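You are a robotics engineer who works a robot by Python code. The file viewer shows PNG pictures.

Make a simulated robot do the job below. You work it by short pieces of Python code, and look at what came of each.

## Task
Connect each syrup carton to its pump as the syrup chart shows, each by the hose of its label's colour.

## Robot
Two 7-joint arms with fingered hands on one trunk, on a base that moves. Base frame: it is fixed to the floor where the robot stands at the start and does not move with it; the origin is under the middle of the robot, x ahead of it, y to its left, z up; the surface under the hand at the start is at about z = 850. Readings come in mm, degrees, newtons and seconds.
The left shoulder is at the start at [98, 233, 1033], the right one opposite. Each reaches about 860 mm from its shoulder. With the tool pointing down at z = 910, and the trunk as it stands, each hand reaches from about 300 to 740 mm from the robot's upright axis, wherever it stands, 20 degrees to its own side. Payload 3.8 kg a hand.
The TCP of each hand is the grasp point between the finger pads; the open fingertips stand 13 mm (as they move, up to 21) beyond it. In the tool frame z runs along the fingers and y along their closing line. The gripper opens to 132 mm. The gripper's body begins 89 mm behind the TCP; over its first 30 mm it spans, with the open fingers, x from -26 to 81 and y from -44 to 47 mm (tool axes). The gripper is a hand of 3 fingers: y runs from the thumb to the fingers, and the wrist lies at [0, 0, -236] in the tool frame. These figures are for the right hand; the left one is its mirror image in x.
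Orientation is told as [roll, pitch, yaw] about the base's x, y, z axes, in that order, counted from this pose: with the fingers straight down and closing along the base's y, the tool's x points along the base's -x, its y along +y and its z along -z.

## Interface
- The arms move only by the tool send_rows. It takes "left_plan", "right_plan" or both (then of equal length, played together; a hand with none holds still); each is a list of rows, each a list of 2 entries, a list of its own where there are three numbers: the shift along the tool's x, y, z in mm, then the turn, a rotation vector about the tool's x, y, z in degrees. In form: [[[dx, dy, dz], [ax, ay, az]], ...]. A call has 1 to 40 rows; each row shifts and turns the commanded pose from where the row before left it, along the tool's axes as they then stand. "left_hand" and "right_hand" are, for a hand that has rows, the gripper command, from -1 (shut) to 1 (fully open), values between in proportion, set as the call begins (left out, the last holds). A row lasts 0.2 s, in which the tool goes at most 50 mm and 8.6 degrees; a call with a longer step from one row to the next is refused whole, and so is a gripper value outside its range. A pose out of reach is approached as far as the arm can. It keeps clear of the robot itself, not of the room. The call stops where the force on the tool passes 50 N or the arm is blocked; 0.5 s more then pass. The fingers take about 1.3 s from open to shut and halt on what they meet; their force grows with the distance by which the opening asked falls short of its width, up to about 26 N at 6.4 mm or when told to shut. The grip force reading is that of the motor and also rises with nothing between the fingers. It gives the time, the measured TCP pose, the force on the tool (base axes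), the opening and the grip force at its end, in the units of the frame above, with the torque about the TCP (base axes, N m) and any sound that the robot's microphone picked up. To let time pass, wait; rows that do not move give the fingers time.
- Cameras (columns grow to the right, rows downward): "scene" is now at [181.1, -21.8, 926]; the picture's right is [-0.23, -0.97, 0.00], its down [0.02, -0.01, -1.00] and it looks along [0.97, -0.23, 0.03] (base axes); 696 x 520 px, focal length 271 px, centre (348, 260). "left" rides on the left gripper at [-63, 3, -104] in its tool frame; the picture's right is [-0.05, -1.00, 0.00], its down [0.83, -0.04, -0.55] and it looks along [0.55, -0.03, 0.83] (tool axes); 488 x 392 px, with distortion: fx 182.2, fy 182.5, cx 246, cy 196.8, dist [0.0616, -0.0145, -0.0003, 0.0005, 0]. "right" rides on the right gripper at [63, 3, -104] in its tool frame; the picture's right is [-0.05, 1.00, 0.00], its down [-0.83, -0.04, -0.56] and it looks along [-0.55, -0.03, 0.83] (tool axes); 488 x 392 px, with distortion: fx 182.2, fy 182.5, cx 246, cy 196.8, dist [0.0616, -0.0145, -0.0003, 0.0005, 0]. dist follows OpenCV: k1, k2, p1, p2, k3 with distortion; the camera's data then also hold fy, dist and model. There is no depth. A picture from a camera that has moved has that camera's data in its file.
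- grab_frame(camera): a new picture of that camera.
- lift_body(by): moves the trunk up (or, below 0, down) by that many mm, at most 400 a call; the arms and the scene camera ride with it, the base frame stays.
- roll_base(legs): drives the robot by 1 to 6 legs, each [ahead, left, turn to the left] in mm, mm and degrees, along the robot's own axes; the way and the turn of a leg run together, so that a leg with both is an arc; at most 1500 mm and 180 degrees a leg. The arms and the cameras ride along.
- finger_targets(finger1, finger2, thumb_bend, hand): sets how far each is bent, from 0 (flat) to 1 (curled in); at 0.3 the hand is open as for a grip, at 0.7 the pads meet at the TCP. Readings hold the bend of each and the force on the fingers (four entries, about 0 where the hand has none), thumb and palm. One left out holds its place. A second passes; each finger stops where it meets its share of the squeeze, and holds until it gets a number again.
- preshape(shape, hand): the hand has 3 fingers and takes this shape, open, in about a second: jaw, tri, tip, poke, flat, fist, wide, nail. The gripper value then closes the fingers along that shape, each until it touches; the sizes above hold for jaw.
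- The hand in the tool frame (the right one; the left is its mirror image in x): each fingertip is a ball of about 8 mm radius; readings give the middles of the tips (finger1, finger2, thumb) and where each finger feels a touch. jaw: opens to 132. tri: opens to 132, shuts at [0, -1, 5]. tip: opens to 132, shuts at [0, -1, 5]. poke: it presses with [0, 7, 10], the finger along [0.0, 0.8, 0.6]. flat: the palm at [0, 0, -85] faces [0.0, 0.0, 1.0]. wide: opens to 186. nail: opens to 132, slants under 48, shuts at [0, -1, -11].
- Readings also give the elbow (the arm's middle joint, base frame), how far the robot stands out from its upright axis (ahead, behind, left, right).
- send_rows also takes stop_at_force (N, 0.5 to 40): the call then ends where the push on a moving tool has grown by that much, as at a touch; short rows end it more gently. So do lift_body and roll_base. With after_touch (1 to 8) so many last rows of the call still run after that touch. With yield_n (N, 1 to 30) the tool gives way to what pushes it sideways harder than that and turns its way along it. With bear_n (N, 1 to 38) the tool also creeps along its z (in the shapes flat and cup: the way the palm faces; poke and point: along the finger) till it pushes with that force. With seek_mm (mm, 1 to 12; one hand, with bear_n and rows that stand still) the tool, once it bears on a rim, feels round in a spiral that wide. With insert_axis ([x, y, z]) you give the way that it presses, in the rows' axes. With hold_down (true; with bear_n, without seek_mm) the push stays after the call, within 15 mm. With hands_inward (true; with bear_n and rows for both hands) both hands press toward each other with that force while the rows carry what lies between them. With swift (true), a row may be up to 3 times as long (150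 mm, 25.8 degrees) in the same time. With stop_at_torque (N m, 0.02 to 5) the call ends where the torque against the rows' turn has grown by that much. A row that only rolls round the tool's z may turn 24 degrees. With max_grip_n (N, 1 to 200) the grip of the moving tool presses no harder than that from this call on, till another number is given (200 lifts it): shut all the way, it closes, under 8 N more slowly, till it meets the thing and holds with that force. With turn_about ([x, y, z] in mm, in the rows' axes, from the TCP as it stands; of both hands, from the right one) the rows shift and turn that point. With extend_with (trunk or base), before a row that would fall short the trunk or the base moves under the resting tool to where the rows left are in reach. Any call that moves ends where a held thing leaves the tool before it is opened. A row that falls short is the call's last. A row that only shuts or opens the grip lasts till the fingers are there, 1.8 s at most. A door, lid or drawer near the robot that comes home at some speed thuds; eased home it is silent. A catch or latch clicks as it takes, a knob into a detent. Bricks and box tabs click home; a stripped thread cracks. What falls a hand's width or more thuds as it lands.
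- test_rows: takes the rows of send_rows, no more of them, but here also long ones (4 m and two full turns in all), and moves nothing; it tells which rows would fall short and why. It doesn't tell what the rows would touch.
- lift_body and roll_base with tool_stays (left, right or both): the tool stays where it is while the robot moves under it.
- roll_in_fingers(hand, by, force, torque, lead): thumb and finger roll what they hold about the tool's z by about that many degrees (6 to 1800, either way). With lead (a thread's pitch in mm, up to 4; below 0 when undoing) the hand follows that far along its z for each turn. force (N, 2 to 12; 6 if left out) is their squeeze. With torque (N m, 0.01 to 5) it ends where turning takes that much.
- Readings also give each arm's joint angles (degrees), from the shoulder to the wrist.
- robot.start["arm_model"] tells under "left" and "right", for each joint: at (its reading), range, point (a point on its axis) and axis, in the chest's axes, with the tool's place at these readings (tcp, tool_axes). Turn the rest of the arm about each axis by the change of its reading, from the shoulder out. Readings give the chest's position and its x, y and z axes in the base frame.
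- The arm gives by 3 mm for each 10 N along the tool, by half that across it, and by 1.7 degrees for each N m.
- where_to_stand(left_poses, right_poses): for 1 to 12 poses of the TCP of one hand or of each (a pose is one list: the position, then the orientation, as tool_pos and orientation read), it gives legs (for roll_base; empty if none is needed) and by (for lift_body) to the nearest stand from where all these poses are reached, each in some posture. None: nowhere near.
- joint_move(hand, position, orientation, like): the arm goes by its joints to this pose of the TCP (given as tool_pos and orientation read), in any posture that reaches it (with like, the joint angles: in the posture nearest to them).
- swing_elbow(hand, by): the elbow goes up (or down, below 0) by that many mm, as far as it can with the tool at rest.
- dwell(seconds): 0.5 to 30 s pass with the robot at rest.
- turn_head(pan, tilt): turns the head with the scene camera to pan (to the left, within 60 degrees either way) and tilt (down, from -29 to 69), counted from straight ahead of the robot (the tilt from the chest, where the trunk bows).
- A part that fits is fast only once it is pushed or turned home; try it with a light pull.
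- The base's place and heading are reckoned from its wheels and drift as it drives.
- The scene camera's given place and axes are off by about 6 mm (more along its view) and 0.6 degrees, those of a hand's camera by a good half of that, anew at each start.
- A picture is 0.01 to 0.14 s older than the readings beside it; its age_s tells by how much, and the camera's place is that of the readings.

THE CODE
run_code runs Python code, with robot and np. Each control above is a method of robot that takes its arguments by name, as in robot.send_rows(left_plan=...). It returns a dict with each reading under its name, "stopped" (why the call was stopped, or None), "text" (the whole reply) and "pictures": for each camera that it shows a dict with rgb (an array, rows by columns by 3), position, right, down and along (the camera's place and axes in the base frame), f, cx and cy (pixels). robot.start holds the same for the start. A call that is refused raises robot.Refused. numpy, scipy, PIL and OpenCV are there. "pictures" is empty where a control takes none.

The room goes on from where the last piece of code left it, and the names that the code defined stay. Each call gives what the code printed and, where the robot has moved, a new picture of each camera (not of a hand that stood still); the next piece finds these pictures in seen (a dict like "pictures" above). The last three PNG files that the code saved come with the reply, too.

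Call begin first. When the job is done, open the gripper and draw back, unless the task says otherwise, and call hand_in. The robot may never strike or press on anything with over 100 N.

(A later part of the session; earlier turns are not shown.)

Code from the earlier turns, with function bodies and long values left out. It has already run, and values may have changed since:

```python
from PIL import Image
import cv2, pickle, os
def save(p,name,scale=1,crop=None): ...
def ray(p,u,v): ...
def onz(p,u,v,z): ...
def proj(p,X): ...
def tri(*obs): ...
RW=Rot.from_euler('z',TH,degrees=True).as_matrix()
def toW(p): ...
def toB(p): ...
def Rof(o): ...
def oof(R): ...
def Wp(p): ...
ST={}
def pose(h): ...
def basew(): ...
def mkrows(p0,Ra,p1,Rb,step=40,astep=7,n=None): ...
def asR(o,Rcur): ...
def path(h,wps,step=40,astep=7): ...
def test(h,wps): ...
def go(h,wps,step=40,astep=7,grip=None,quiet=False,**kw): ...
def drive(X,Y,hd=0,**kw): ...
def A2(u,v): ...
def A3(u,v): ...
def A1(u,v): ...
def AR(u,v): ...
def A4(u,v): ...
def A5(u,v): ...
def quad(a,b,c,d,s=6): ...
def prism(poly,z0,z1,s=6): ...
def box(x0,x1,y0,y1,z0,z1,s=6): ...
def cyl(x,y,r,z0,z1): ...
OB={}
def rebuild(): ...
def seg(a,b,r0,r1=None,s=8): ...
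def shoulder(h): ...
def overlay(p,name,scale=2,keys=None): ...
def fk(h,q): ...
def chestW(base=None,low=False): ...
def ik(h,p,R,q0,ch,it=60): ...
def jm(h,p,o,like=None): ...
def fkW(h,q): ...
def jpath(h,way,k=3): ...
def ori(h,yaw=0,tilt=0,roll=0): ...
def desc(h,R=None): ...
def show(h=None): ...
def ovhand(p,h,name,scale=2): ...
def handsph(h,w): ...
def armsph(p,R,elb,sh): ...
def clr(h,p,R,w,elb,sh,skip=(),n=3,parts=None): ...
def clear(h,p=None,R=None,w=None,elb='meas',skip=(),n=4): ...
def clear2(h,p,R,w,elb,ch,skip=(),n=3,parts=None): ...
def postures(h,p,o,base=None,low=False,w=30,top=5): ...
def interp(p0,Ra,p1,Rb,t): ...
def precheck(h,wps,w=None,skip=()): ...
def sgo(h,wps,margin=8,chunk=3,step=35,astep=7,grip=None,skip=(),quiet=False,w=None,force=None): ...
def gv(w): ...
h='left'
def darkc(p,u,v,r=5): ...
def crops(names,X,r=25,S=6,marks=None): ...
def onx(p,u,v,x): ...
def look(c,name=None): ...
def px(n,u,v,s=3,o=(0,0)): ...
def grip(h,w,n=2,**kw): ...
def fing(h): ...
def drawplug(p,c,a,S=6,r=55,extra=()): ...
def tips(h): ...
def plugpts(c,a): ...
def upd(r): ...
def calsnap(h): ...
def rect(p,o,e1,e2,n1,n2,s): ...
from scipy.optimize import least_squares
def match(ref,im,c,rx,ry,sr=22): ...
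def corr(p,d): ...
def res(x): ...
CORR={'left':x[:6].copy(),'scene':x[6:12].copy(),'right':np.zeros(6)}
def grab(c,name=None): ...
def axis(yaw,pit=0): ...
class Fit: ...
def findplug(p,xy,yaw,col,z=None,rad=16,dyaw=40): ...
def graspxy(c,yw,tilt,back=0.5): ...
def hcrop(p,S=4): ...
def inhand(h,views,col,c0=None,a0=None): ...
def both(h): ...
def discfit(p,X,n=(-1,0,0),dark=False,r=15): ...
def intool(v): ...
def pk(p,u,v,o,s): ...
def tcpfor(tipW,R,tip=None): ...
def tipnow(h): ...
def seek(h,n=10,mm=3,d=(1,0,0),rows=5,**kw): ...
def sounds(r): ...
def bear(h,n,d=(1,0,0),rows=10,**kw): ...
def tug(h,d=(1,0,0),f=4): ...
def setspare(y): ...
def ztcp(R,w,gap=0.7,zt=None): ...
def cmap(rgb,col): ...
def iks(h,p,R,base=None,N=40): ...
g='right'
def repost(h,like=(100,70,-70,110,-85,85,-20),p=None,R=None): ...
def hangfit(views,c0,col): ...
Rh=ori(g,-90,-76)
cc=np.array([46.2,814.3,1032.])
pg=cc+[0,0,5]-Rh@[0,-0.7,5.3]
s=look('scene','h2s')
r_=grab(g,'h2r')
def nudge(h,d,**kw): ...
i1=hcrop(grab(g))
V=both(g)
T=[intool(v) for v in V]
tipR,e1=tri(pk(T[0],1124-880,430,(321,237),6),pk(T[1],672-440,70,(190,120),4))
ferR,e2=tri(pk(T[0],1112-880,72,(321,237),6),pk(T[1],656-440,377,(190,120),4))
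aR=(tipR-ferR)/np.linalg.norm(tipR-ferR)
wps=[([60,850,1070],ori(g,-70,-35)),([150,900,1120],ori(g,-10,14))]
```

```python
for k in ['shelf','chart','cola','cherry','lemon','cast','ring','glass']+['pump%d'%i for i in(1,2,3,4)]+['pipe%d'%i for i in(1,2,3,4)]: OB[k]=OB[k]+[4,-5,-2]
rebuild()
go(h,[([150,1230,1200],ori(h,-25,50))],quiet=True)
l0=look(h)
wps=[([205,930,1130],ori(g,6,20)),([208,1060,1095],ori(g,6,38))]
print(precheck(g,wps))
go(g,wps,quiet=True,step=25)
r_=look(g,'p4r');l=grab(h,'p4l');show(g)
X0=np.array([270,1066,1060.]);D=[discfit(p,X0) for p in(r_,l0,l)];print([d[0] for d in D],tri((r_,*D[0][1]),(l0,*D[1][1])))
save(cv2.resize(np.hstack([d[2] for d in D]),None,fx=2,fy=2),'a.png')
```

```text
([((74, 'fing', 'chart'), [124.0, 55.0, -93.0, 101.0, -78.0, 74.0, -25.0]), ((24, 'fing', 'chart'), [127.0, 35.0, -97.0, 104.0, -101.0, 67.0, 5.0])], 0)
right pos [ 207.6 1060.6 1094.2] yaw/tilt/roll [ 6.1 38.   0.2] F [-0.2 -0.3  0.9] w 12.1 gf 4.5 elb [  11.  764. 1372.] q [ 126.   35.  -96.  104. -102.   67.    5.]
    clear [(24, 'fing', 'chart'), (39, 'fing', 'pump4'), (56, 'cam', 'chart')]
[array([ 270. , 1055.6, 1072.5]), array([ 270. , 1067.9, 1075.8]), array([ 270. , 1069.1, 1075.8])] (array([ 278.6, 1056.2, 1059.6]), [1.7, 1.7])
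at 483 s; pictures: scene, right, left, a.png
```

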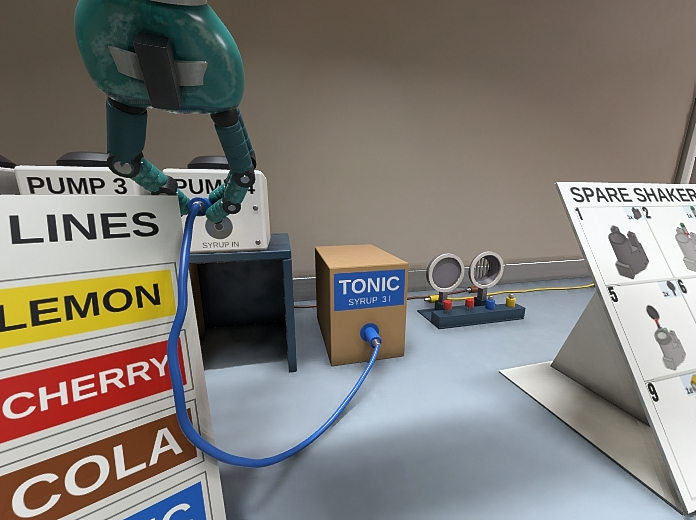

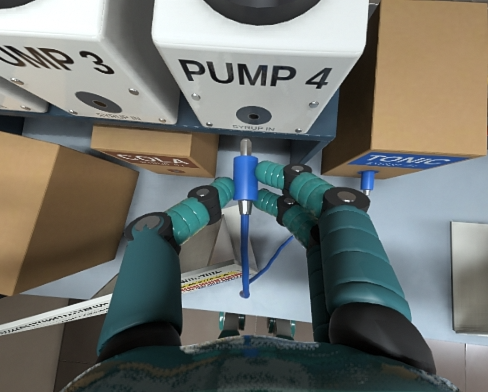

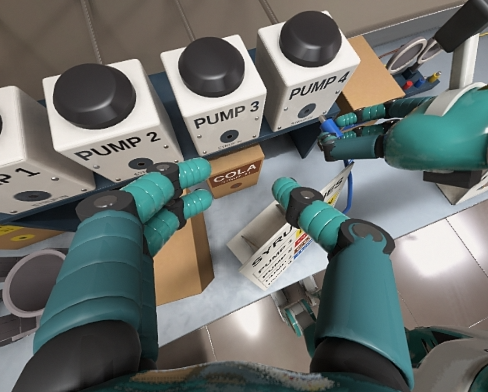

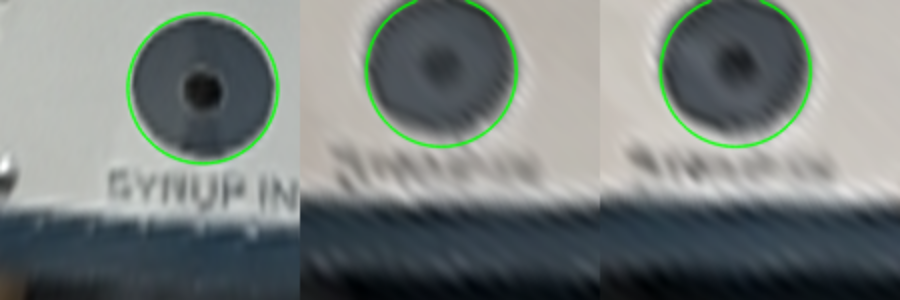

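```python
def portfit(views,X0,n=(-1,0,0)):
    X=np.array(X0,float)
    for it in range(3):
        D=[discfit(p,X,n) for p in views];X,e=tri(*[(p,*d[1]) for p,d in zip(views,D)])
    print('port',X,e);return X,np.hstack([d[2] for d in D])
def shiftOB(d):
    for k in OB: OB[k]=OB[k]+np.array(d,float)
    rebuild()
shiftOB([8,-10,0])
go(g,[([215,950,1095],ori(g,6,25)),([225,950,1065],ori(g,6,14))],quiet=True,step=25)
s=look('scene');l=grab(h)
PORT,im=portfit([s,l,r_],[278.6,1056,1060])
PORT,im=portfit([s,l],PORT);print(discfit(r_,PORT)[0])
go(g,[([222,1055,1066],ori(g,6,14))],step=20)
V=both(g);l=grab(h);fing(g)
t,R=pose(g);cR=tipR-29*aR
save(np.hstack([drawplug(p,t+R@cR,R@aR,6,36,[PORT]) for p in(V[0][0],V[1][0],l)]),'a.png')
```

```text
port [ 276.3 1058.8 1064.6] [2.0, 2.2, 3.5]
port [ 277.8 1060.7 1065.3] [0.4, 0.4]
[ 277.8 1056.1 1058. ]
right pos [ 222.1 1054.9 1065.8] yaw/tilt/roll [ 5.9 14.   0.2] F [ 0.2 -0.3 -0.5] w 12.1 gf 5.5 elb [  31.  781. 1332.] q [120.  30. -94.  79. -75.  73. -24.]
    clear [(33, 'fing', 'pump4'), (35, 'fing', 'chart'), (37, 'cam', 'pump4')]
 w 12.1 gf 4.6 ff [1.1, 4.1, 0.0, 0.0, 4.7, 0.0] tips [[12.5, 13.9, 3.6], [-12.1, 11.0, 5.6], [0.0, -16.2, 4.1]] touch [[9.8, 7.5, 7.2], [-10.5, 6.0, 4.0], [-1.2, -8.7, 3.8]]
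at 487 s; pictures: scene, right, a.png
```

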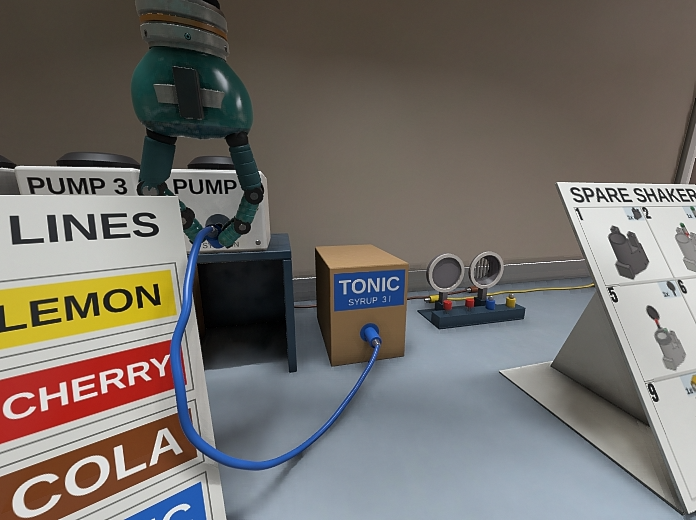

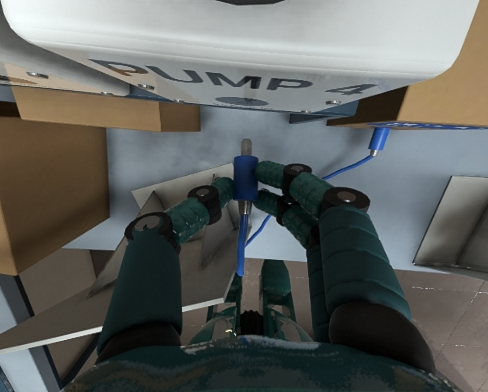

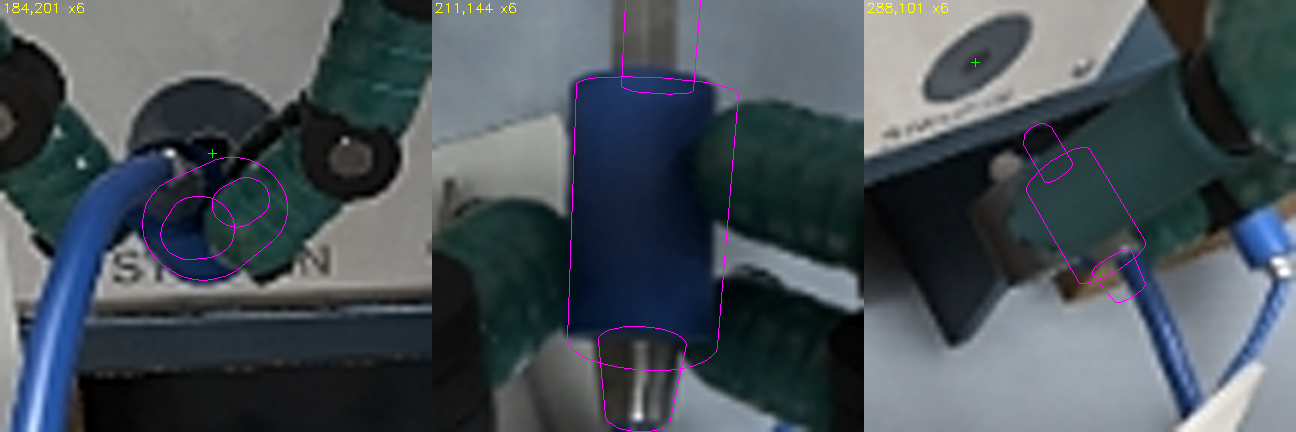

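```python
uv=discfit(r_,PORT)[1];d=ray(r_,*uv);e=PORT-r_['position'];off=e-d*(e@d)
dl=np.array([off@r_['right'],off@r_['down'],off@r_['along'],0,0,0]);CORR['right']=CORR['right']+dl;print(CORR['right'])
rr=corr(V[1][0],dl)
ferW,e1=tri(pk(V[0][0],172,157,(184,201),6),pk(l,1125-864,248,(288,101),6),pk(rr,640-432,425,(211,144),6))
tipW,e2=tri(pk(l,1003-864,158,(288,101),6),(rr,246.8,139.5))
a=(tipW-ferW)/np.linalg.norm(tipW-ferW);print(ferW,e1,tipW,e2,np.linalg.norm(tipW-ferW),'yaw',np.degrees(np.arctan2(a[1],a[0])),'pitch',np.degrees(np.arcsin(a[2])))
print(R.T@(tipW-t),R.T@a)
```

```text
[-1.5 -3.4 -1.3  0.   0.   0. ]
[ 209.9 1054.8 1070.5] [1.0, 0.2, 0.9] [ 256.3 1056.9 1050. ] [0.5, 0.5] 50.773265870305586 yaw 2.61911645518284 pitch -23.857099318362657
[29.5  0.8 23.4] [0.8 0.  0.6]
at 487 s; pictures: none, as the robot has not moved
```

```python
TIP=R.T@(tipW-t);AX=R.T@a
def tipnow(h): p,R=pose(h);return p+R@TIP
Ri=ori(g,3.3,38)
go(g,[(tcpfor(PORT+[-8,0,0],Ri),Ri)],quiet=True,step=10)
nudge(g,PORT+[-4,0,0]-tipnow(g))
s=grab('scene');r_=grab(g);l=grab(h);t,R=pose(g);fing(g);print(tipnow(g),R@AX)
save(np.hstack([drawplug(p,tipnow(g)-29*R@AX,R@AX,5,r,[PORT])[:440,:440] for p,r in((s,44),(r_,44),(l,44))]),'a.png')
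```

```text
w 11.8 gf 5.4 ff [0.7, 4.1, 0.1, 0.0, 4.6, 0.0] tips [[11.6, 14.0, 5.0], [-12.1, 11.0, 5.6], [0.0, -16.2, 4.1]] touch [[8.8, 8.2, 7.5], [-9.8, 6.3, 3.4], [-1.1, -9.7, 4.2]]
[ 273.7 1060.1 1065.8] [1. 0. 0.]
at 489 s; pictures: scene, right, a.png
```

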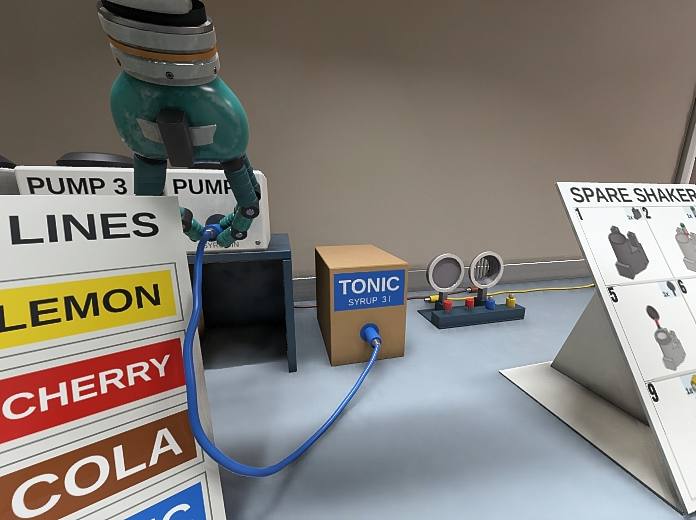

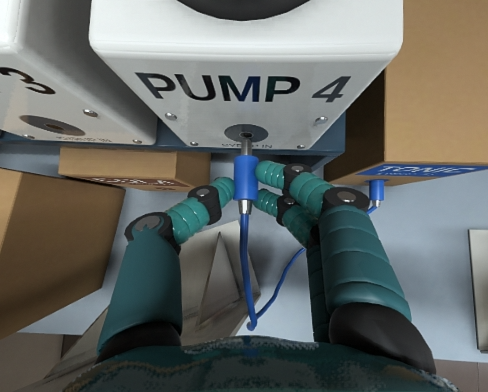

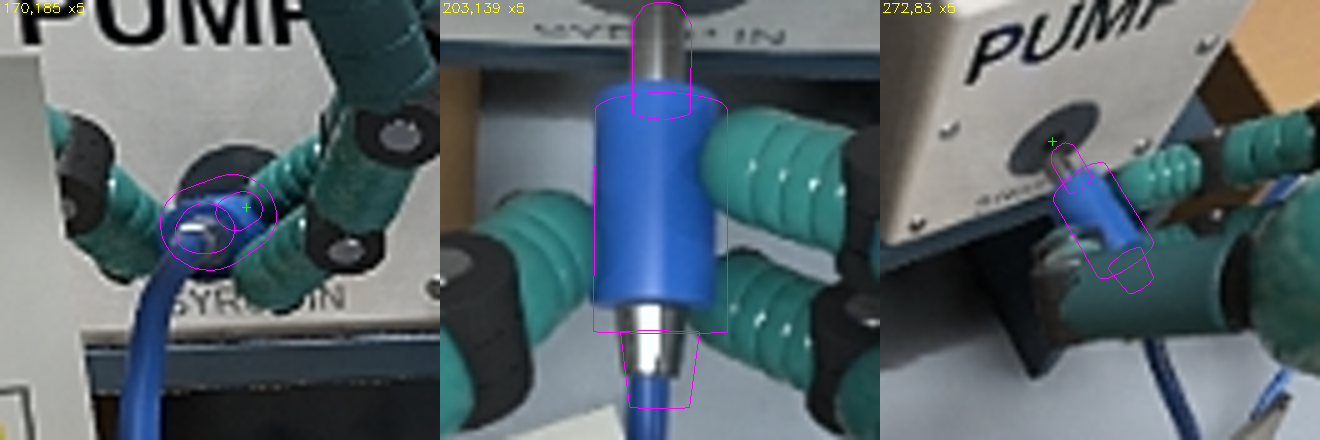

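```python
def drawbig(p,c,a,S,r,extra=()):
    im=drawplug(p,c,a,S,r,extra);return im
views=[(s,t,R),(l,t,R),(r_,t,R)]
c1,a1=inhand(g,views,'blue',TIP-29*AX,AX)
cw,aw=t+R@c1,R@a1;print(cw,'tip',cw+29*aw,'yaw',np.degrees(np.arctan2(aw[1],aw[0])),'pitch',np.degrees(np.arcsin(aw[2])))
PORT2,_=portfit([l,r_],PORT)
save(np.hstack([drawplug(p,cw,aw,S,r,[PORT]) for p,S,r in((s,10,24),(r_,5,48),(l,10,24))]),'a.png')
```

```text
[ 247.5 1060.2 1062.9] tip [ 276.4 1058.8 1064.4] yaw -2.6404993164334667 pitch 2.8597497429466707
port [ 277.8 1060.8 1066.1] [0.2, 0.2]
at 489 s; pictures: a.png
```

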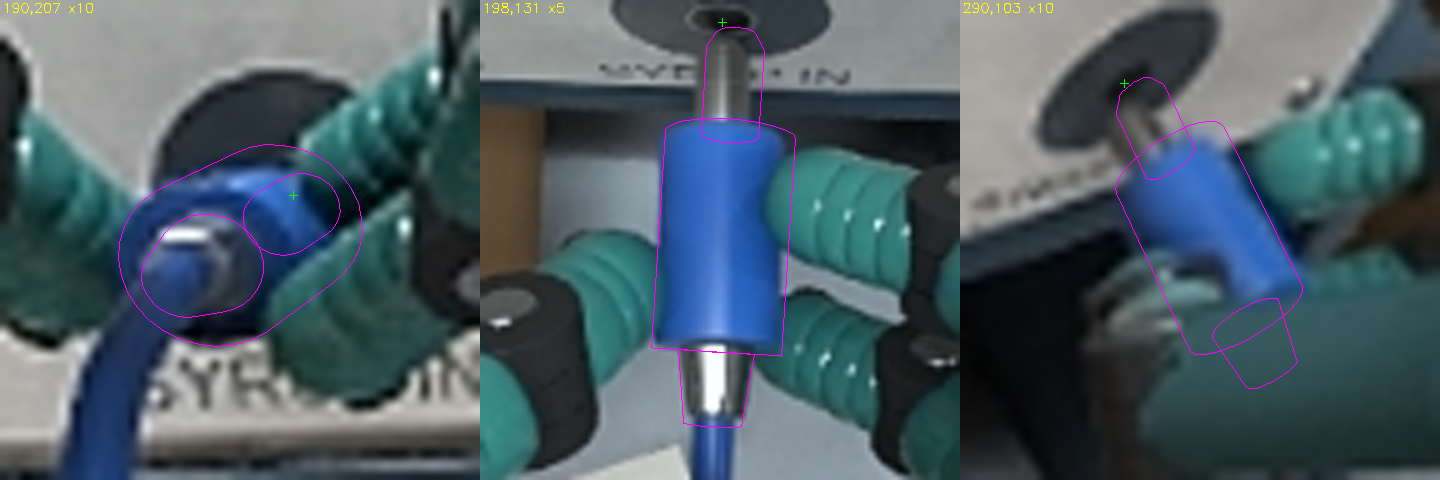

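```python
tW,e=tri(pk(l,1128-960,108,(290,103),10),pk(r_,722-480,36,(198,131),5));hW,e2=tri(pk(l,1126-960,80,(290,103),10),pk(r_,722-480,20,(198,131),5))
print(tW,e,hW,e2)
d=hW-tW;assert abs(d[1])<5 and abs(d[2])<7
nudge(g,[0,d[1],d[2]*.8+0.5])
grip(g,0,n=1,max_grip_n=9)
p,R=pose(g);r=go(g,[(p+[d[0]+9,0,0],None)],step=1.2,stop_at_force=2.5);fing(g);print('advance',pose(g)[0]-p)
s=grab('scene');r_=grab(g);l=grab(h)
save(np.hstack([drawplug(p,PORT-[18,0,0],[1,0,0],S,r,[PORT]) for p,S,r in((s,10,24),(r_,5,48),(l,10,24))]),'a.png')
```

```text
[ 275.7 1060.5 1063. ] [1.0, 1.0] [ 277.6 1060.7 1066.2] [0.0, 0.0]
right pos [ 239.3 1059.3 1068.5] yaw/tilt/roll [ 3.4 38.2  0. ] F [-0.9 -0.4 -0.2] w 11.5 gf 8.7 elb [  21.  780. 1364.] q [ 125.   32. -102.   98. -102.   63.    6.]
    clear [(16, 'fing', 'pump4'), (24, 'cam', 'chart'), (25, 'fing', 'chart')]
STOPPED stopped in row 6 (right hand): the force on the tool changed by as much as was asked; the commanded pose now lies on the row's line, as far along as the tool got
 w 11.5 gf 8.7 ff [2.3, 6.6, 0.0, 0.0, 8.8, 0.0] tips [[11.7, 11.8, 4.5], [-12.6, 11.1, 5.0], [0.0, -15.6, 4.4]] touch [[8.4, 7.2, 7.3], [-9.4, 5.8, 4.5], [-0.6, -9.5, 4.4]]
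advance [2.7 0.3 0.2]
at 492 s; pictures: scene, a.png
```

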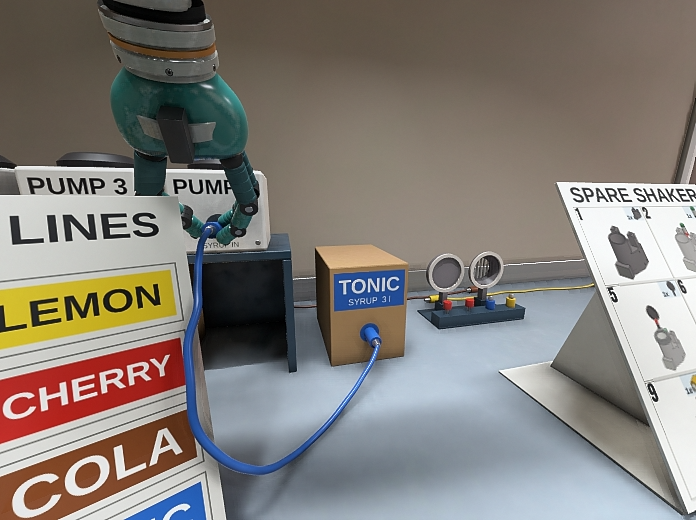

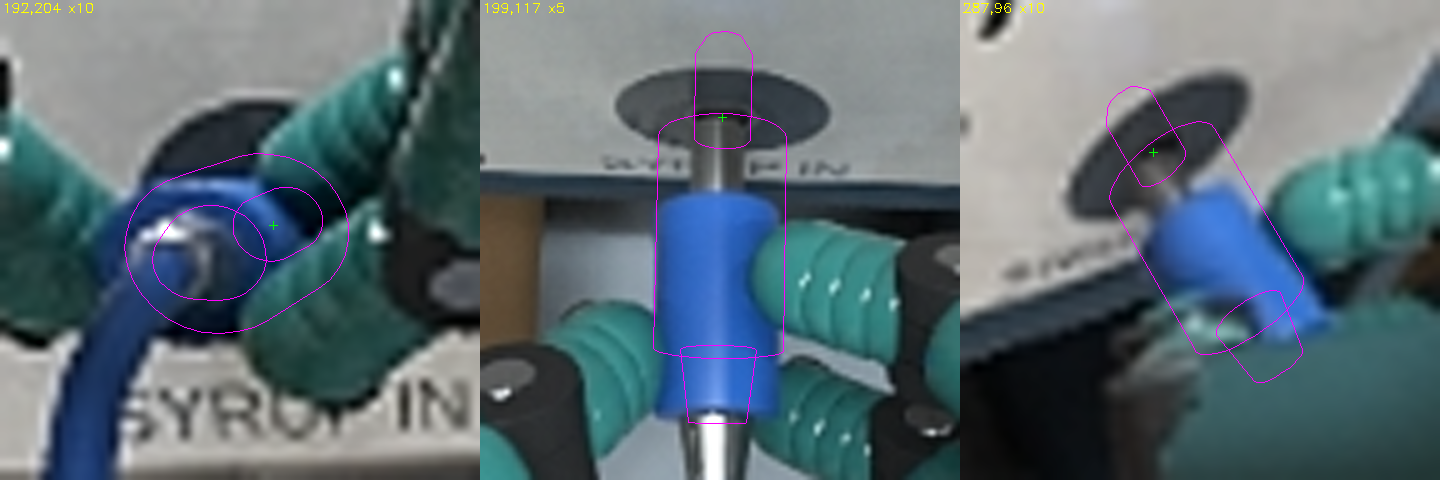

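```python
p,R=pose(g);R2=ori(g,3.4,43);tp=PORT+[0,0,-1.5]
go(g,[(tp+[-1,0,1.2]+R2@R.T@(p-tp),R2)],quiet=True,astep=3)
p0=pose(g)[0]
r=seek(g,9,3);sounds(r);show(g);fing(g);print('advance',pose(g)[0]-p0)
s=grab('scene');r_=grab(g);l=grab(h)
save(np.hstack([drawplug(p,PORT-[18,0,0],[1,0,0],S,r,[PORT]) for p,S,r in((s,8,24),(r_,4,48),(l,8,24))]),'a.png')
```

```text
["right joints allow a turn about the tool's z of: [200.0, -180.0]", 'the right tool went since the first touch: [2.2, -6.3, 2.6]', 'trunk travel left (down, up): [-481.0, 0.0]']
['the right tool went since the first touch: [2.2, -6.3, 2.6]']
right pos [ 251.9 1058.  1070.3] yaw/tilt/roll [ 3.  42.8 -0.1] F [-5.6  2.4 -0.1] w 10.4 gf 9.5 elb [  22.  783. 1357.] q [ 124.   31. -102.   99. -109.   64.   10.]
    clear [(4, 'fing', 'pump4'), (18, 'cam', 'chart'), (29, 'fing', 'chart')]
 w 10.4 gf 9.5 ff [2.5, 7.0, 0.1, 0.1, 9.8, 0.0] tips [[11.5, 12.0, 4.8], [-12.6, 11.1, 5.0], [-0.3, -16.8, 3.6]] touch [[8.8, 6.7, 8.1], [-9.2, 6.4, 3.9], [-1.3, -9.6, 4.1]]
advance [14.1 -1.1  3.5]
at 510 s; pictures: scene, right, a.png
```

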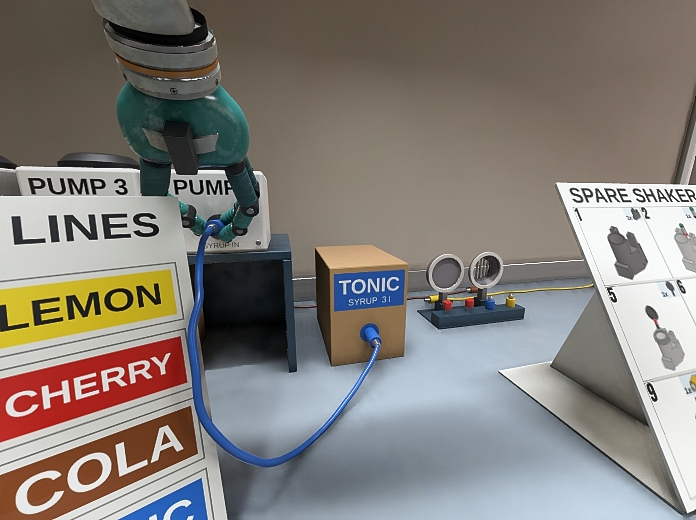

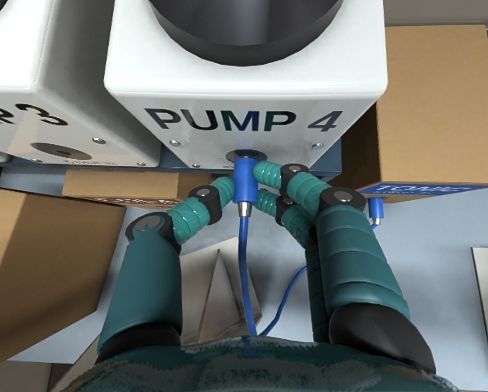

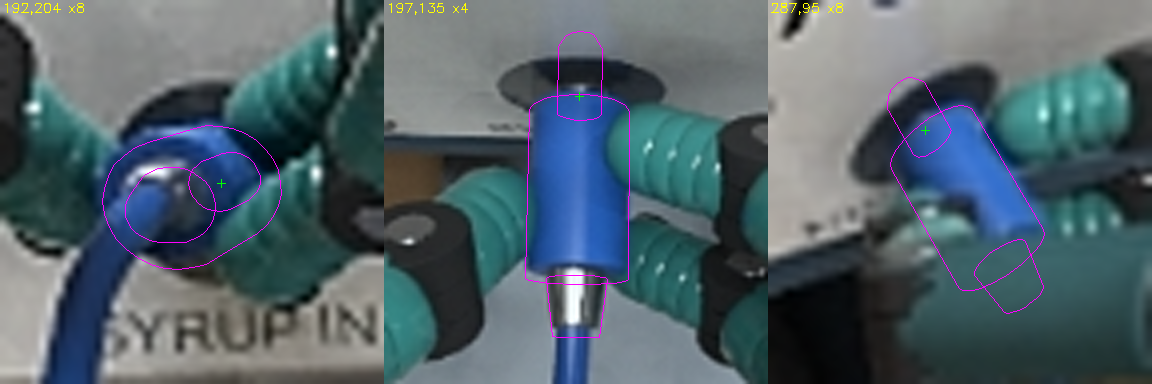

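```python
nudge(g,[0,0.7,-1])
p0=pose(g)[0]
r=bear(g,19,rows=12,max_grip_n=18);show(g);fing(g);print('advance',pose(g)[0]-p0)
r_=grab(g);l=grab(h)
save(np.hstack([drawplug(p,PORT-[15,0,0],[1,0,0],S,r,[PORT]) for p,S,r in((r_,4,48),(l,8,24))]),'a.png')
```

```text
['heard: snap']
right pos [ 255.4 1059.6 1070.3] yaw/tilt/roll [ 2.9 42.4 -0.3] F [-20.5  -0.9  -1.5] w 11.1 gf 17.3 elb [  23.  784. 1357.] q [ 124.   31. -102.   97. -108.   64.    8.]
    clear [(1, 'fing', 'pump4'), (20, 'cam', 'chart'), (31, 'fing', 'shelf')]
 w 11.1 gf 17.3 ff [12.1, 12.4, 0.1, 0.0, 18.3, 0.0] tips [[11.9, 11.4, 3.8], [-12.1, 10.3, 6.5], [0.0, -15.2, 4.3]] touch [[10.7, 8.5, 8.6], [-9.8, 6.2, 3.9], [-0.8, -9.5, 4.1]]
advance [3.2 1.2 0.5]
at 513 s; pictures: scene, right, a.png
```

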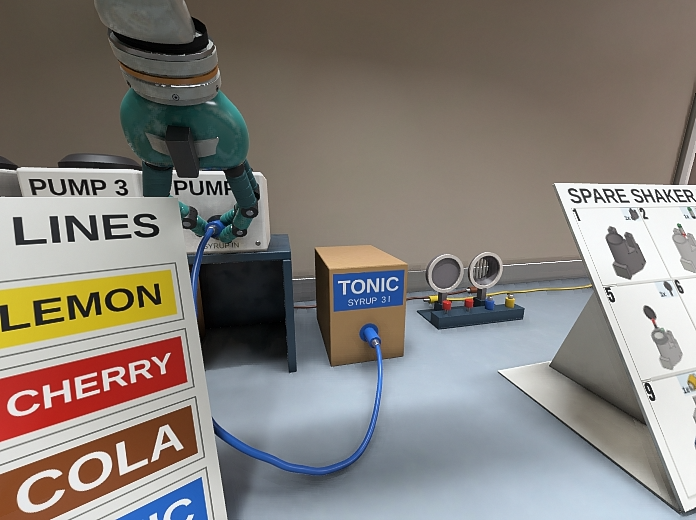

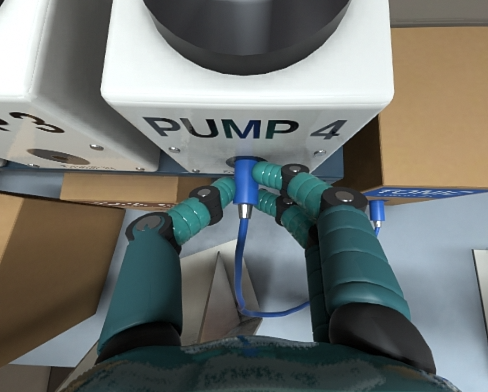

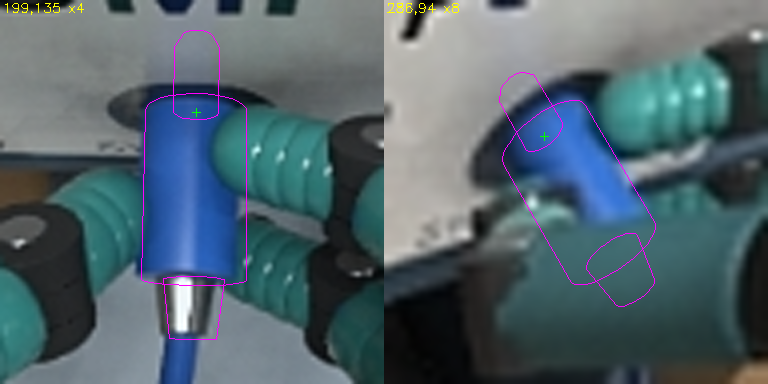

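```python
def tug(h,d=(1,0,0),f=3):
    d=np.array(d,float);p,R=pose(h);L=[]
    for i in range(16):
        F=np.array(ST[h+'_wrist_force'])@RW@d
        upd(robot.send_rows(**{h+'_plan':[[(R.T@(-d*(2.5 if F<-8 else 1))).tolist(),[0,0,0]]]+[[[0,0,0],[0,0,0]]]*2}))
        F=np.array(ST[h+'_wrist_force'])@RW@d;L.append((round(F,1),round((pose(h)[0]-p)@d,1)))
        if F>f: break
    print('tug (N, mm):',[(float(a),float(b)) for a,b in L])
tug(g);nudge(g,[1.5,0,0])
sounds(grip(g,40,n=3))
p,R=pose(g)
assert sgo(g,[(p+[-15,0,35],None),([215,1060,1160],ori(g,0,45))],quiet=True,margin=0)
CR=[]
for pp,o in [([215,1130,1140],(0,50,0)),([210,1120,1130],(35,45,0)),([215,1180,1130],(10,45,25)),([190,1180,1170],(0,65,-20)),([215,1200,1110],(-10,40,0))]:
    if pp[1]==1130: go(h,[([120,1420,1200],ori(h,-20,55))],quiet=True)
    if sgo(g,[(pp,ori(g,*o))],quiet=True,margin=12,grip=gv(90)): CR.append(look(g))
assert sgo(g,[([150,1000,1250],ori(g,0,45))],quiet=True)
CL=[]
for pp,o in [([190,1270,1140],(-20,50,0)),([200,1200,1140],(0,50,0)),([170,1350,1140],(-10,55,0))]:
    if sgo(h,[(pp,ori(h,*o))],quiet=True,margin=12,grip=gv(90)): CL.append(look(h))
P3,im=portfit(CL,[278,1195,1065]);print([discfit(p,P3)[0] for p in CR])
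```

```text
tug (N, mm): [(-14.3, -0.1), (-10.3, -0.2), (-5.7, -0.6), (-3.8, -0.7), (-3.8, -0.8), (-2.5, -0.8), (0.0, -0.9), (1.2, -1.1), (4.9, -1.0)]
[]
port [ 279.8 1195.7 1065.9] [0.6, 1.8, 1.3]
[array([ 279.8, 1193.7, 1068.9]), array([ 279.8, 1194.6, 1067.4]), array([ 279.8, 1194.2, 1069.8]), array([ 279.8, 1195.4, 1067.8]), array([ 279.8, 1194.4, 1069.2])]
at 548 s; pictures: scene, right, left
```

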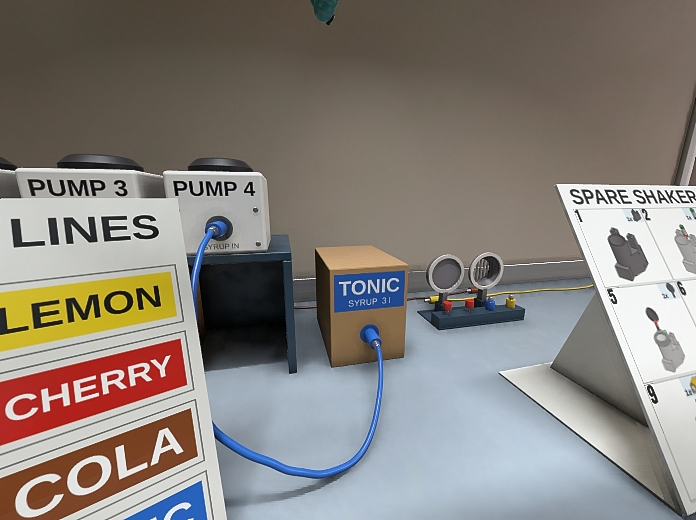

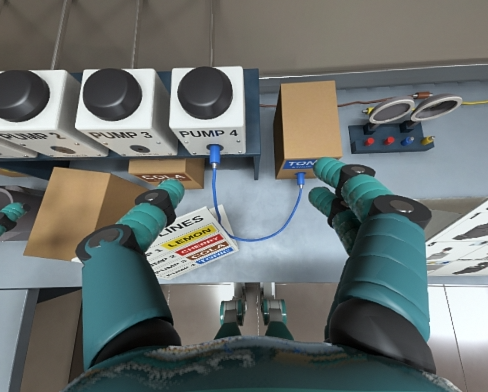

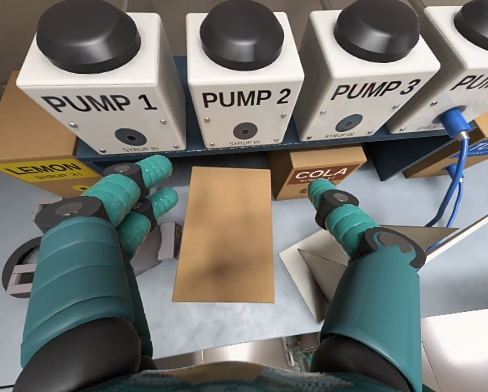

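```python
obsR=[discfit(p,[279,1195,1067])[1] for p in CR];X=np.array([278.8,1195.3,1065.6])
f=lambda d:np.r_[np.concatenate([proj(corr(p,np.r_[d,0,0,0]),X)[0]-o for p,o in zip(CR,obsR)]),d/4]
sol=least_squares(f,np.zeros(3));print(sol.x,np.abs(sol.fun).max());CORR['right'][:3]+=sol.x;print(CORR['right'])
assert sgo(h,[([150,1350,1230],ori(h,0,45))],quiet=True)
assert sgo(g,[([200,1090,1260],ori(g,0,35))],quiet=True,grip=1)
p=look(g,'k1');save(p,'a.png',3,(120,130,380,330))
im=Image.open('a.png');im=np.array(im)
for q in[(20,1190,852),(62,990,852),(149,1012,1096),(106,1211,1096),(195,1020,853),(153,1220,853)]:
    u,v=proj(p,np.array(q)+[13,-11,0])[0];cv2.drawMarker(im,(int((u-120+.5)*3),int((v-130+.5)*3)),(255,0,255),cv2.MARKER_CROSS,12,2)
save(im,'a.png')
```

```text
[-0.3  2.6 -0.9] 0.6971744706315519
[-1.8 -0.8 -2.2  0.   0.   0. ]
at 551 s; pictures: scene, right, left, a.png
```

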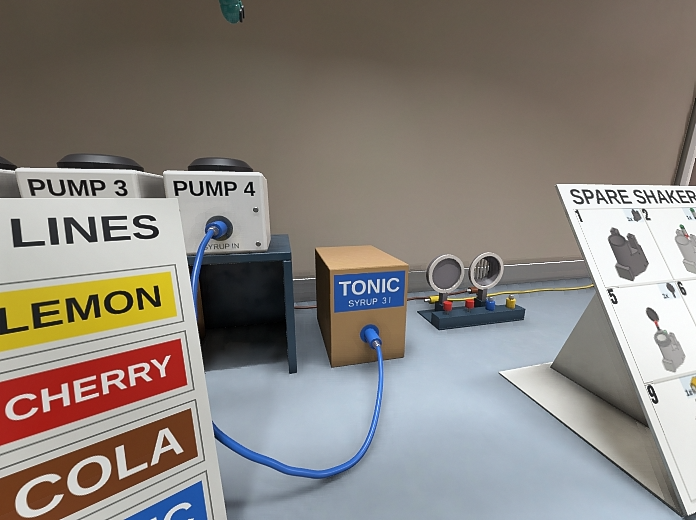

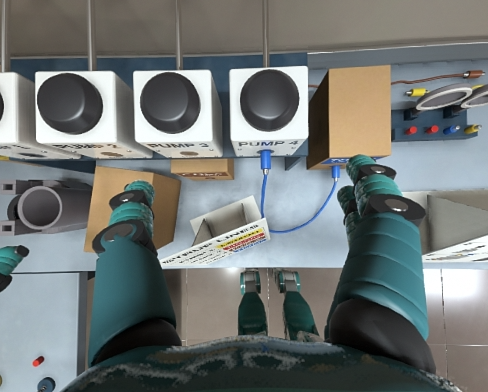

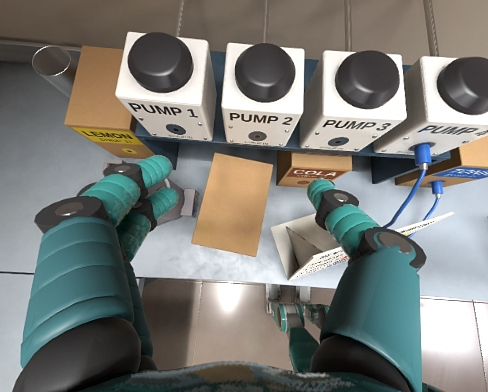

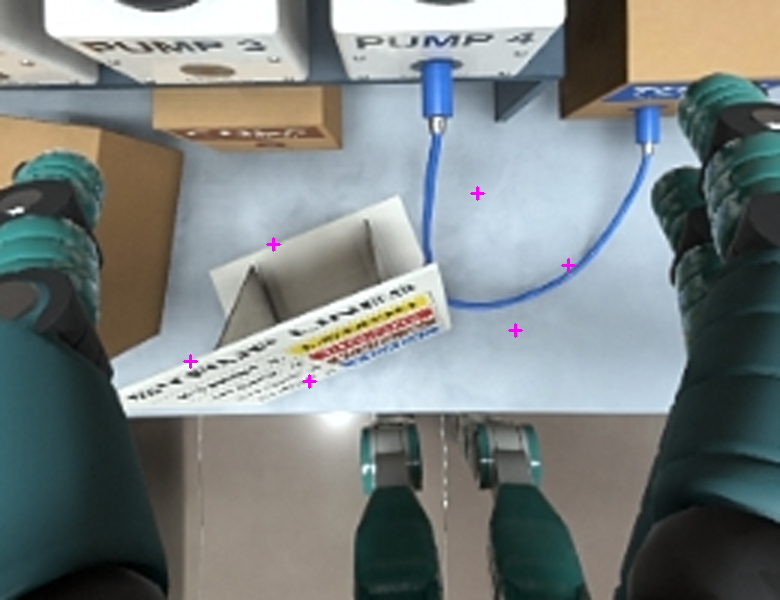

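```python
k=lambda u,v:px('k1',u,v,3,(120,130))
BL,BR,FR=[onz(*k(u,v),853) for u,v in[(210,271),(400,197),(449,328)]];print(BL,BR,FR,np.linalg.norm(BR-BL),np.linalg.norm(BR-FR))
s=grab('scene');print('top right',tri(k(438,264),(s,178,198)))
# original pose, from the first survey, relative to the pump 3 / pump 4 ports
o1=[onz(*A5(682,617),853),onz(*A5(883,581),853),onz(*A1(712,624),853),onz(*A1(893,595),853),onz(*A1(737,762),853),onz(*A1(928,729),853)]
print(np.array(o1)); print('cola bottom then',onz(*A1(675,542),851),onz(*A1(781,546),851),'now',onz(*k(342,148),851), 'tonic corner then',onz(*A1(966,536),851),'now',onz(*k(562,117),851))
```

```text
[ 142.4 1271.4  853. ] [ 207.  1083.6  853. ] [  79.3 1041.7  853. ] 198.56834732248691 134.3684411051879
top right (array([ 165.2, 1067.6, 1100. ]), [0.5, 0.5])
[[ 150.2 1221.1  853. ]
 [ 192.6 1025.3  853. ]
 [ 155.3 1221.   853. ]
 [ 194.4 1023.2  853. ]
 [  20.3 1189.8  853. ]
 [  57.7  994.9  853. ]]
cola bottom then [ 245.2 1266.6  851. ] [ 245.5 1147.1  851. ] now [ 257.2 1138.5  851. ] tonic corner then [266.2 935.8 851. ] now [277.6 925.  851. ]
at 551 s; pictures: none, as the robot has not moved
```

```python
CHART0=np.array([-160.,-98.3,11.6])  # first place of the chart's base centre, from pump 3's port
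def chpt(C,u,v,z): a=np.radians(C[2]);return np.array([C[0]+u*np.cos(a)-v*np.sin(a),C[1]+u*np.sin(a)+v*np.cos(a),z])
def setchart(C):
    f=lambda *a:chpt(C,*a)
    OB['chart']=np.vstack([quad(f(-67,102,852),f(-67,-102,852),f(22,-102,1099),f(22,102,1099)),quad(f(-67,100,853),f(-67,-100,853),f(67,-100,853),f(67,100,853))]+[quad(f(-67,v,853),f(50,v,853),f(0,v,1035),f(-1,v,1035)) for v in(-62,62)]);rebuild()
shiftOB([1,4,0])
C1=np.array([110.8,1156.6,19.]);setchart(C1)
def chgrasp(C,up=0):
    R=ori(g,C[2]-90,0,-20);d=chpt(C,22-11*.342,0,1099-11*.94)
    return d-R@[0,0,5+up],R
pg,Rg=chgrasp(C1);print(pg,Rg[:,2],chpt([0,0,19],-.342,0,-.94))
assert sgo(g,[chgrasp(C1,110),chgrasp(C1,40)],grip=gv(44),quiet=True)
p=look(g);im=crops.__globals__['P'].__setitem__('k2',p)
save(crops(['k2'],chpt(C1,22,0,1099),70,4,[chpt(C1,22,v,1099) for v in(-100,-50,0,50,100)]),'a.png');show(g)
```

```text
[ 129.7 1163.1 1093.4] [-0.3 -0.1 -0.9] [-0.3 -0.1 -0.9]
ABORT None 13.132392469030762 10.43846338691266 ['right hand out of reach, approached as far as the arm can: row 2 (row 2: the arm is stretched; short by 6.0 mm and 5.0 degrees)']
right pos [ 182.6 1130.9 1229.2] yaw/tilt/roll [-34.8  14.9  -4.1] F [ 0.2 -0.7  0.6] w 43.5 gf 0.0 elb [ -57.  992. 1340.] q [136.  -7. -87.   9. -72. 112. -13.]
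    clear [(110, 'fing', 'pump3'), (117, 'fing', 'chart'), (121, 'fing', 'pump4')]
Traceback (most recent call last):
  File "code83", line 13, in <module>
    assert sgo(g,[chgrasp(C1,110),chgrasp(C1,40)],grip=gv(44),quiet=True)
           ~~~^^^^^^^^^^^^^^^^^^^^^^^^^^^^^^^^^^^^^^^^^^^^^^^^^^^^^^^^^^^
AssertionError
at 555 s; pictures: scene, right
```

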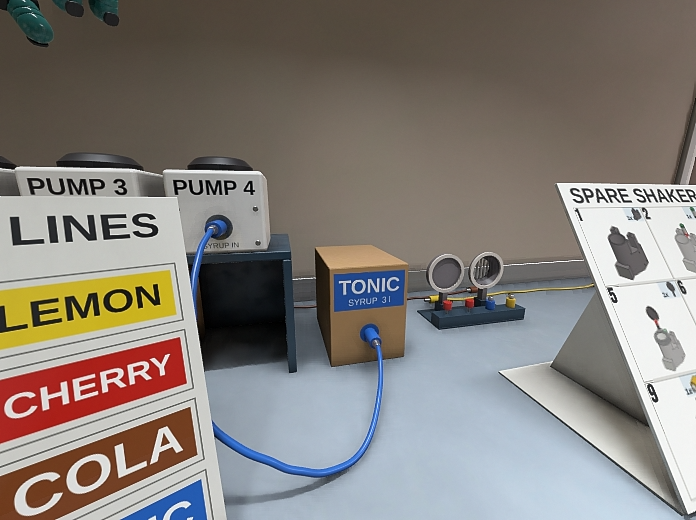

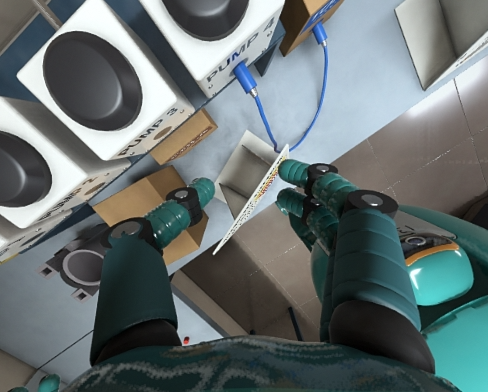

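```python
go(g,[([150,1000,1270],ori(g,0,40)),([120,760,1280],ori(g,0,45))],quiet=True)
def chgrasp(C,up=0):
    R=ori(h,C[2]-90,0,-12);d=chpt(C,22-(11-up)*.342,0,1099-(11-up)*.94)
    return d-R@[0,0,5],R
print(precheck(h,[([140,1230,1200],ori(h,-50,15,-5)),chgrasp(C1,45),chgrasp(C1)],44))
assert sgo(h,[([140,1230,1200],ori(h,-50,15,-5)),chgrasp(C1,45)],grip=gv(44),quiet=True)
p=look(h,'k2')
save(crops(['k2'],chpt(C1,22,0,1099),70,4,[chpt(C1,22,v,1099) for v in(-100,-50,0,50,100)]),'a.png');show(h)
```

```text
([((92, 'fing', 'chart'), [111.0, 80.0, -74.0, 101.0, -59.0, 90.0, -90.0]), ((35, 'fing', 'chart'), [109.0, 59.0, -78.0, 89.0, -58.0, 100.0, -105.0]), ((22, 'fing', 'chart'), [105.0, 60.0, -79.0, 96.0, -60.0, 94.0, -102.0])], 0)
left pos [ 145.  1168.8 1136.6] yaw/tilt/roll [-70.9  -0.2 -11.8] F [ 0.4 -0.   0.2] w 43.8 gf 0.0 elb [ -10. 1402. 1324.] q [ 110.   59.  -80.   88.  -58.  100. -106.]
    clear [(35, 'fing', 'chart'), (73, 'fing', 'pump3'), (93, 'fing', 'pump4')]
at 564 s; pictures: scene, right, left, a.png
```

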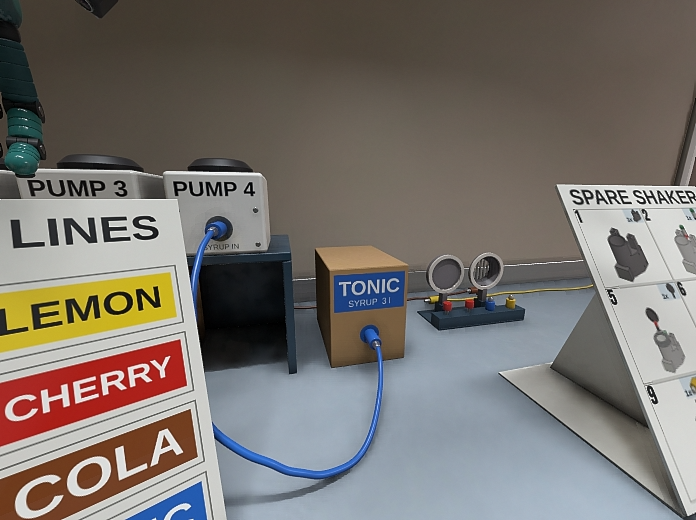

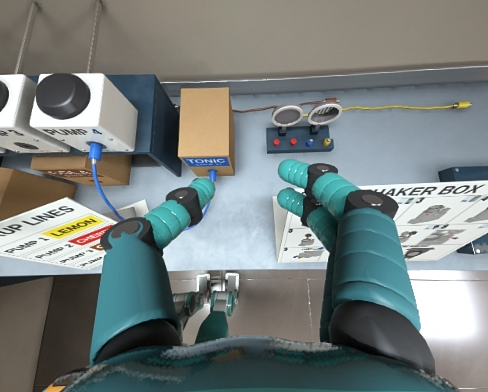

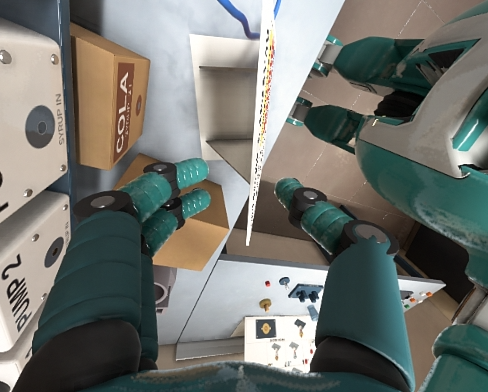

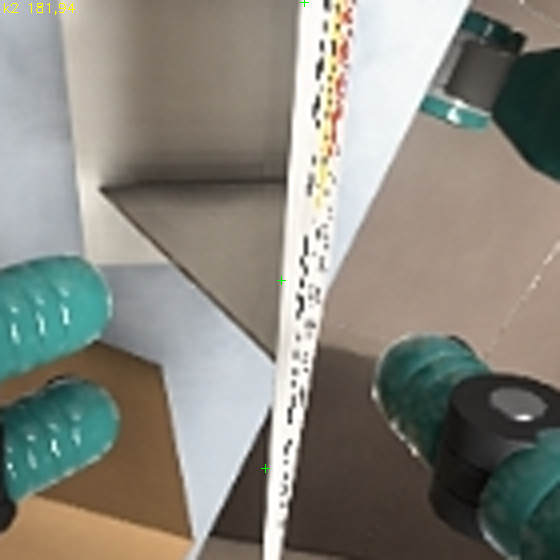

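```python
pg,Rg=chgrasp(C1);pg=pg+[-2,-0.7,0]
go(h,[(pg,Rg)],step=10,stop_at_force=2,quiet=True)
grip(h,0,n=8,max_grip_n=6);fing(h);show(h)
P3=np.array([278.8,1195.3,1065.6]);C2=np.array([P3[0]+CHART0[0]-3,P3[1]+CHART0[1]-6,11.6])
p2,R2=chgrasp(C2);p2=p2+[-2,-.4,0]
go(h,[(pg+[0,0,4],Rg)],step=1.5,quiet=True);print(ST['left_wrist_force'])
go(h,[(p2+[0,0,4],R2)],step=4,astep=1,quiet=True);print(ST['left_wrist_force'],ST['stopped'])
go(h,[(p2+[0,0,0],R2)],step=1.5,quiet=True);print(ST['left_wrist_force'])
grip(h,44,n=4)
setchart(C2)
go(h,[chgrasp(C2,70)],step=15,quiet=True)
assert sgo(h,[([200,1230,1240],ori(h,0,35))],quiet=True,grip=1)
p=look(h,'k3');save(crops(['k3'],chpt(C2,22,0,950),110,3,[chpt(C2,*q) for q in[(22,102,1099),(22,-102,1099),(67,100,853),(67,-100,853),(-67,100,853),(-67,-100,853)]]),'a.png')
```

```text
w 0.1 gf 6.0 ff [3.4, 2.5, 0.0, 0.0, 5.7, 0.0] tips [[-12.1, 7.5, 5.1], [11.6, 7.7, 5.2], [-0.1, -7.7, 4.5]] touch [[-10.8, 1.2, 5.5], [11.9, 1.3, 4.1], [-0.5, -2.0, 5.0]]
left pos [ 126.5 1162.6 1094.6] yaw/tilt/roll [-71.    0.2 -12.1] F [ 0.5 -0.2 -0.1] w 0.1 gf 6.0 elb [  -7. 1416. 1310.] q [ 106.   61.  -80.   96.  -60.   94. -102.]
    clear [(-2, 'fing', 'chart'), (82, 'body', 'chart'), (89, 'fing', 'pump3')]
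[0.6, -0.1, -0.6]
[0.7, 0.0, -0.8] None
[0.5, -1.3, 3.5]
at 586 s; pictures: scene, left, a.png
```

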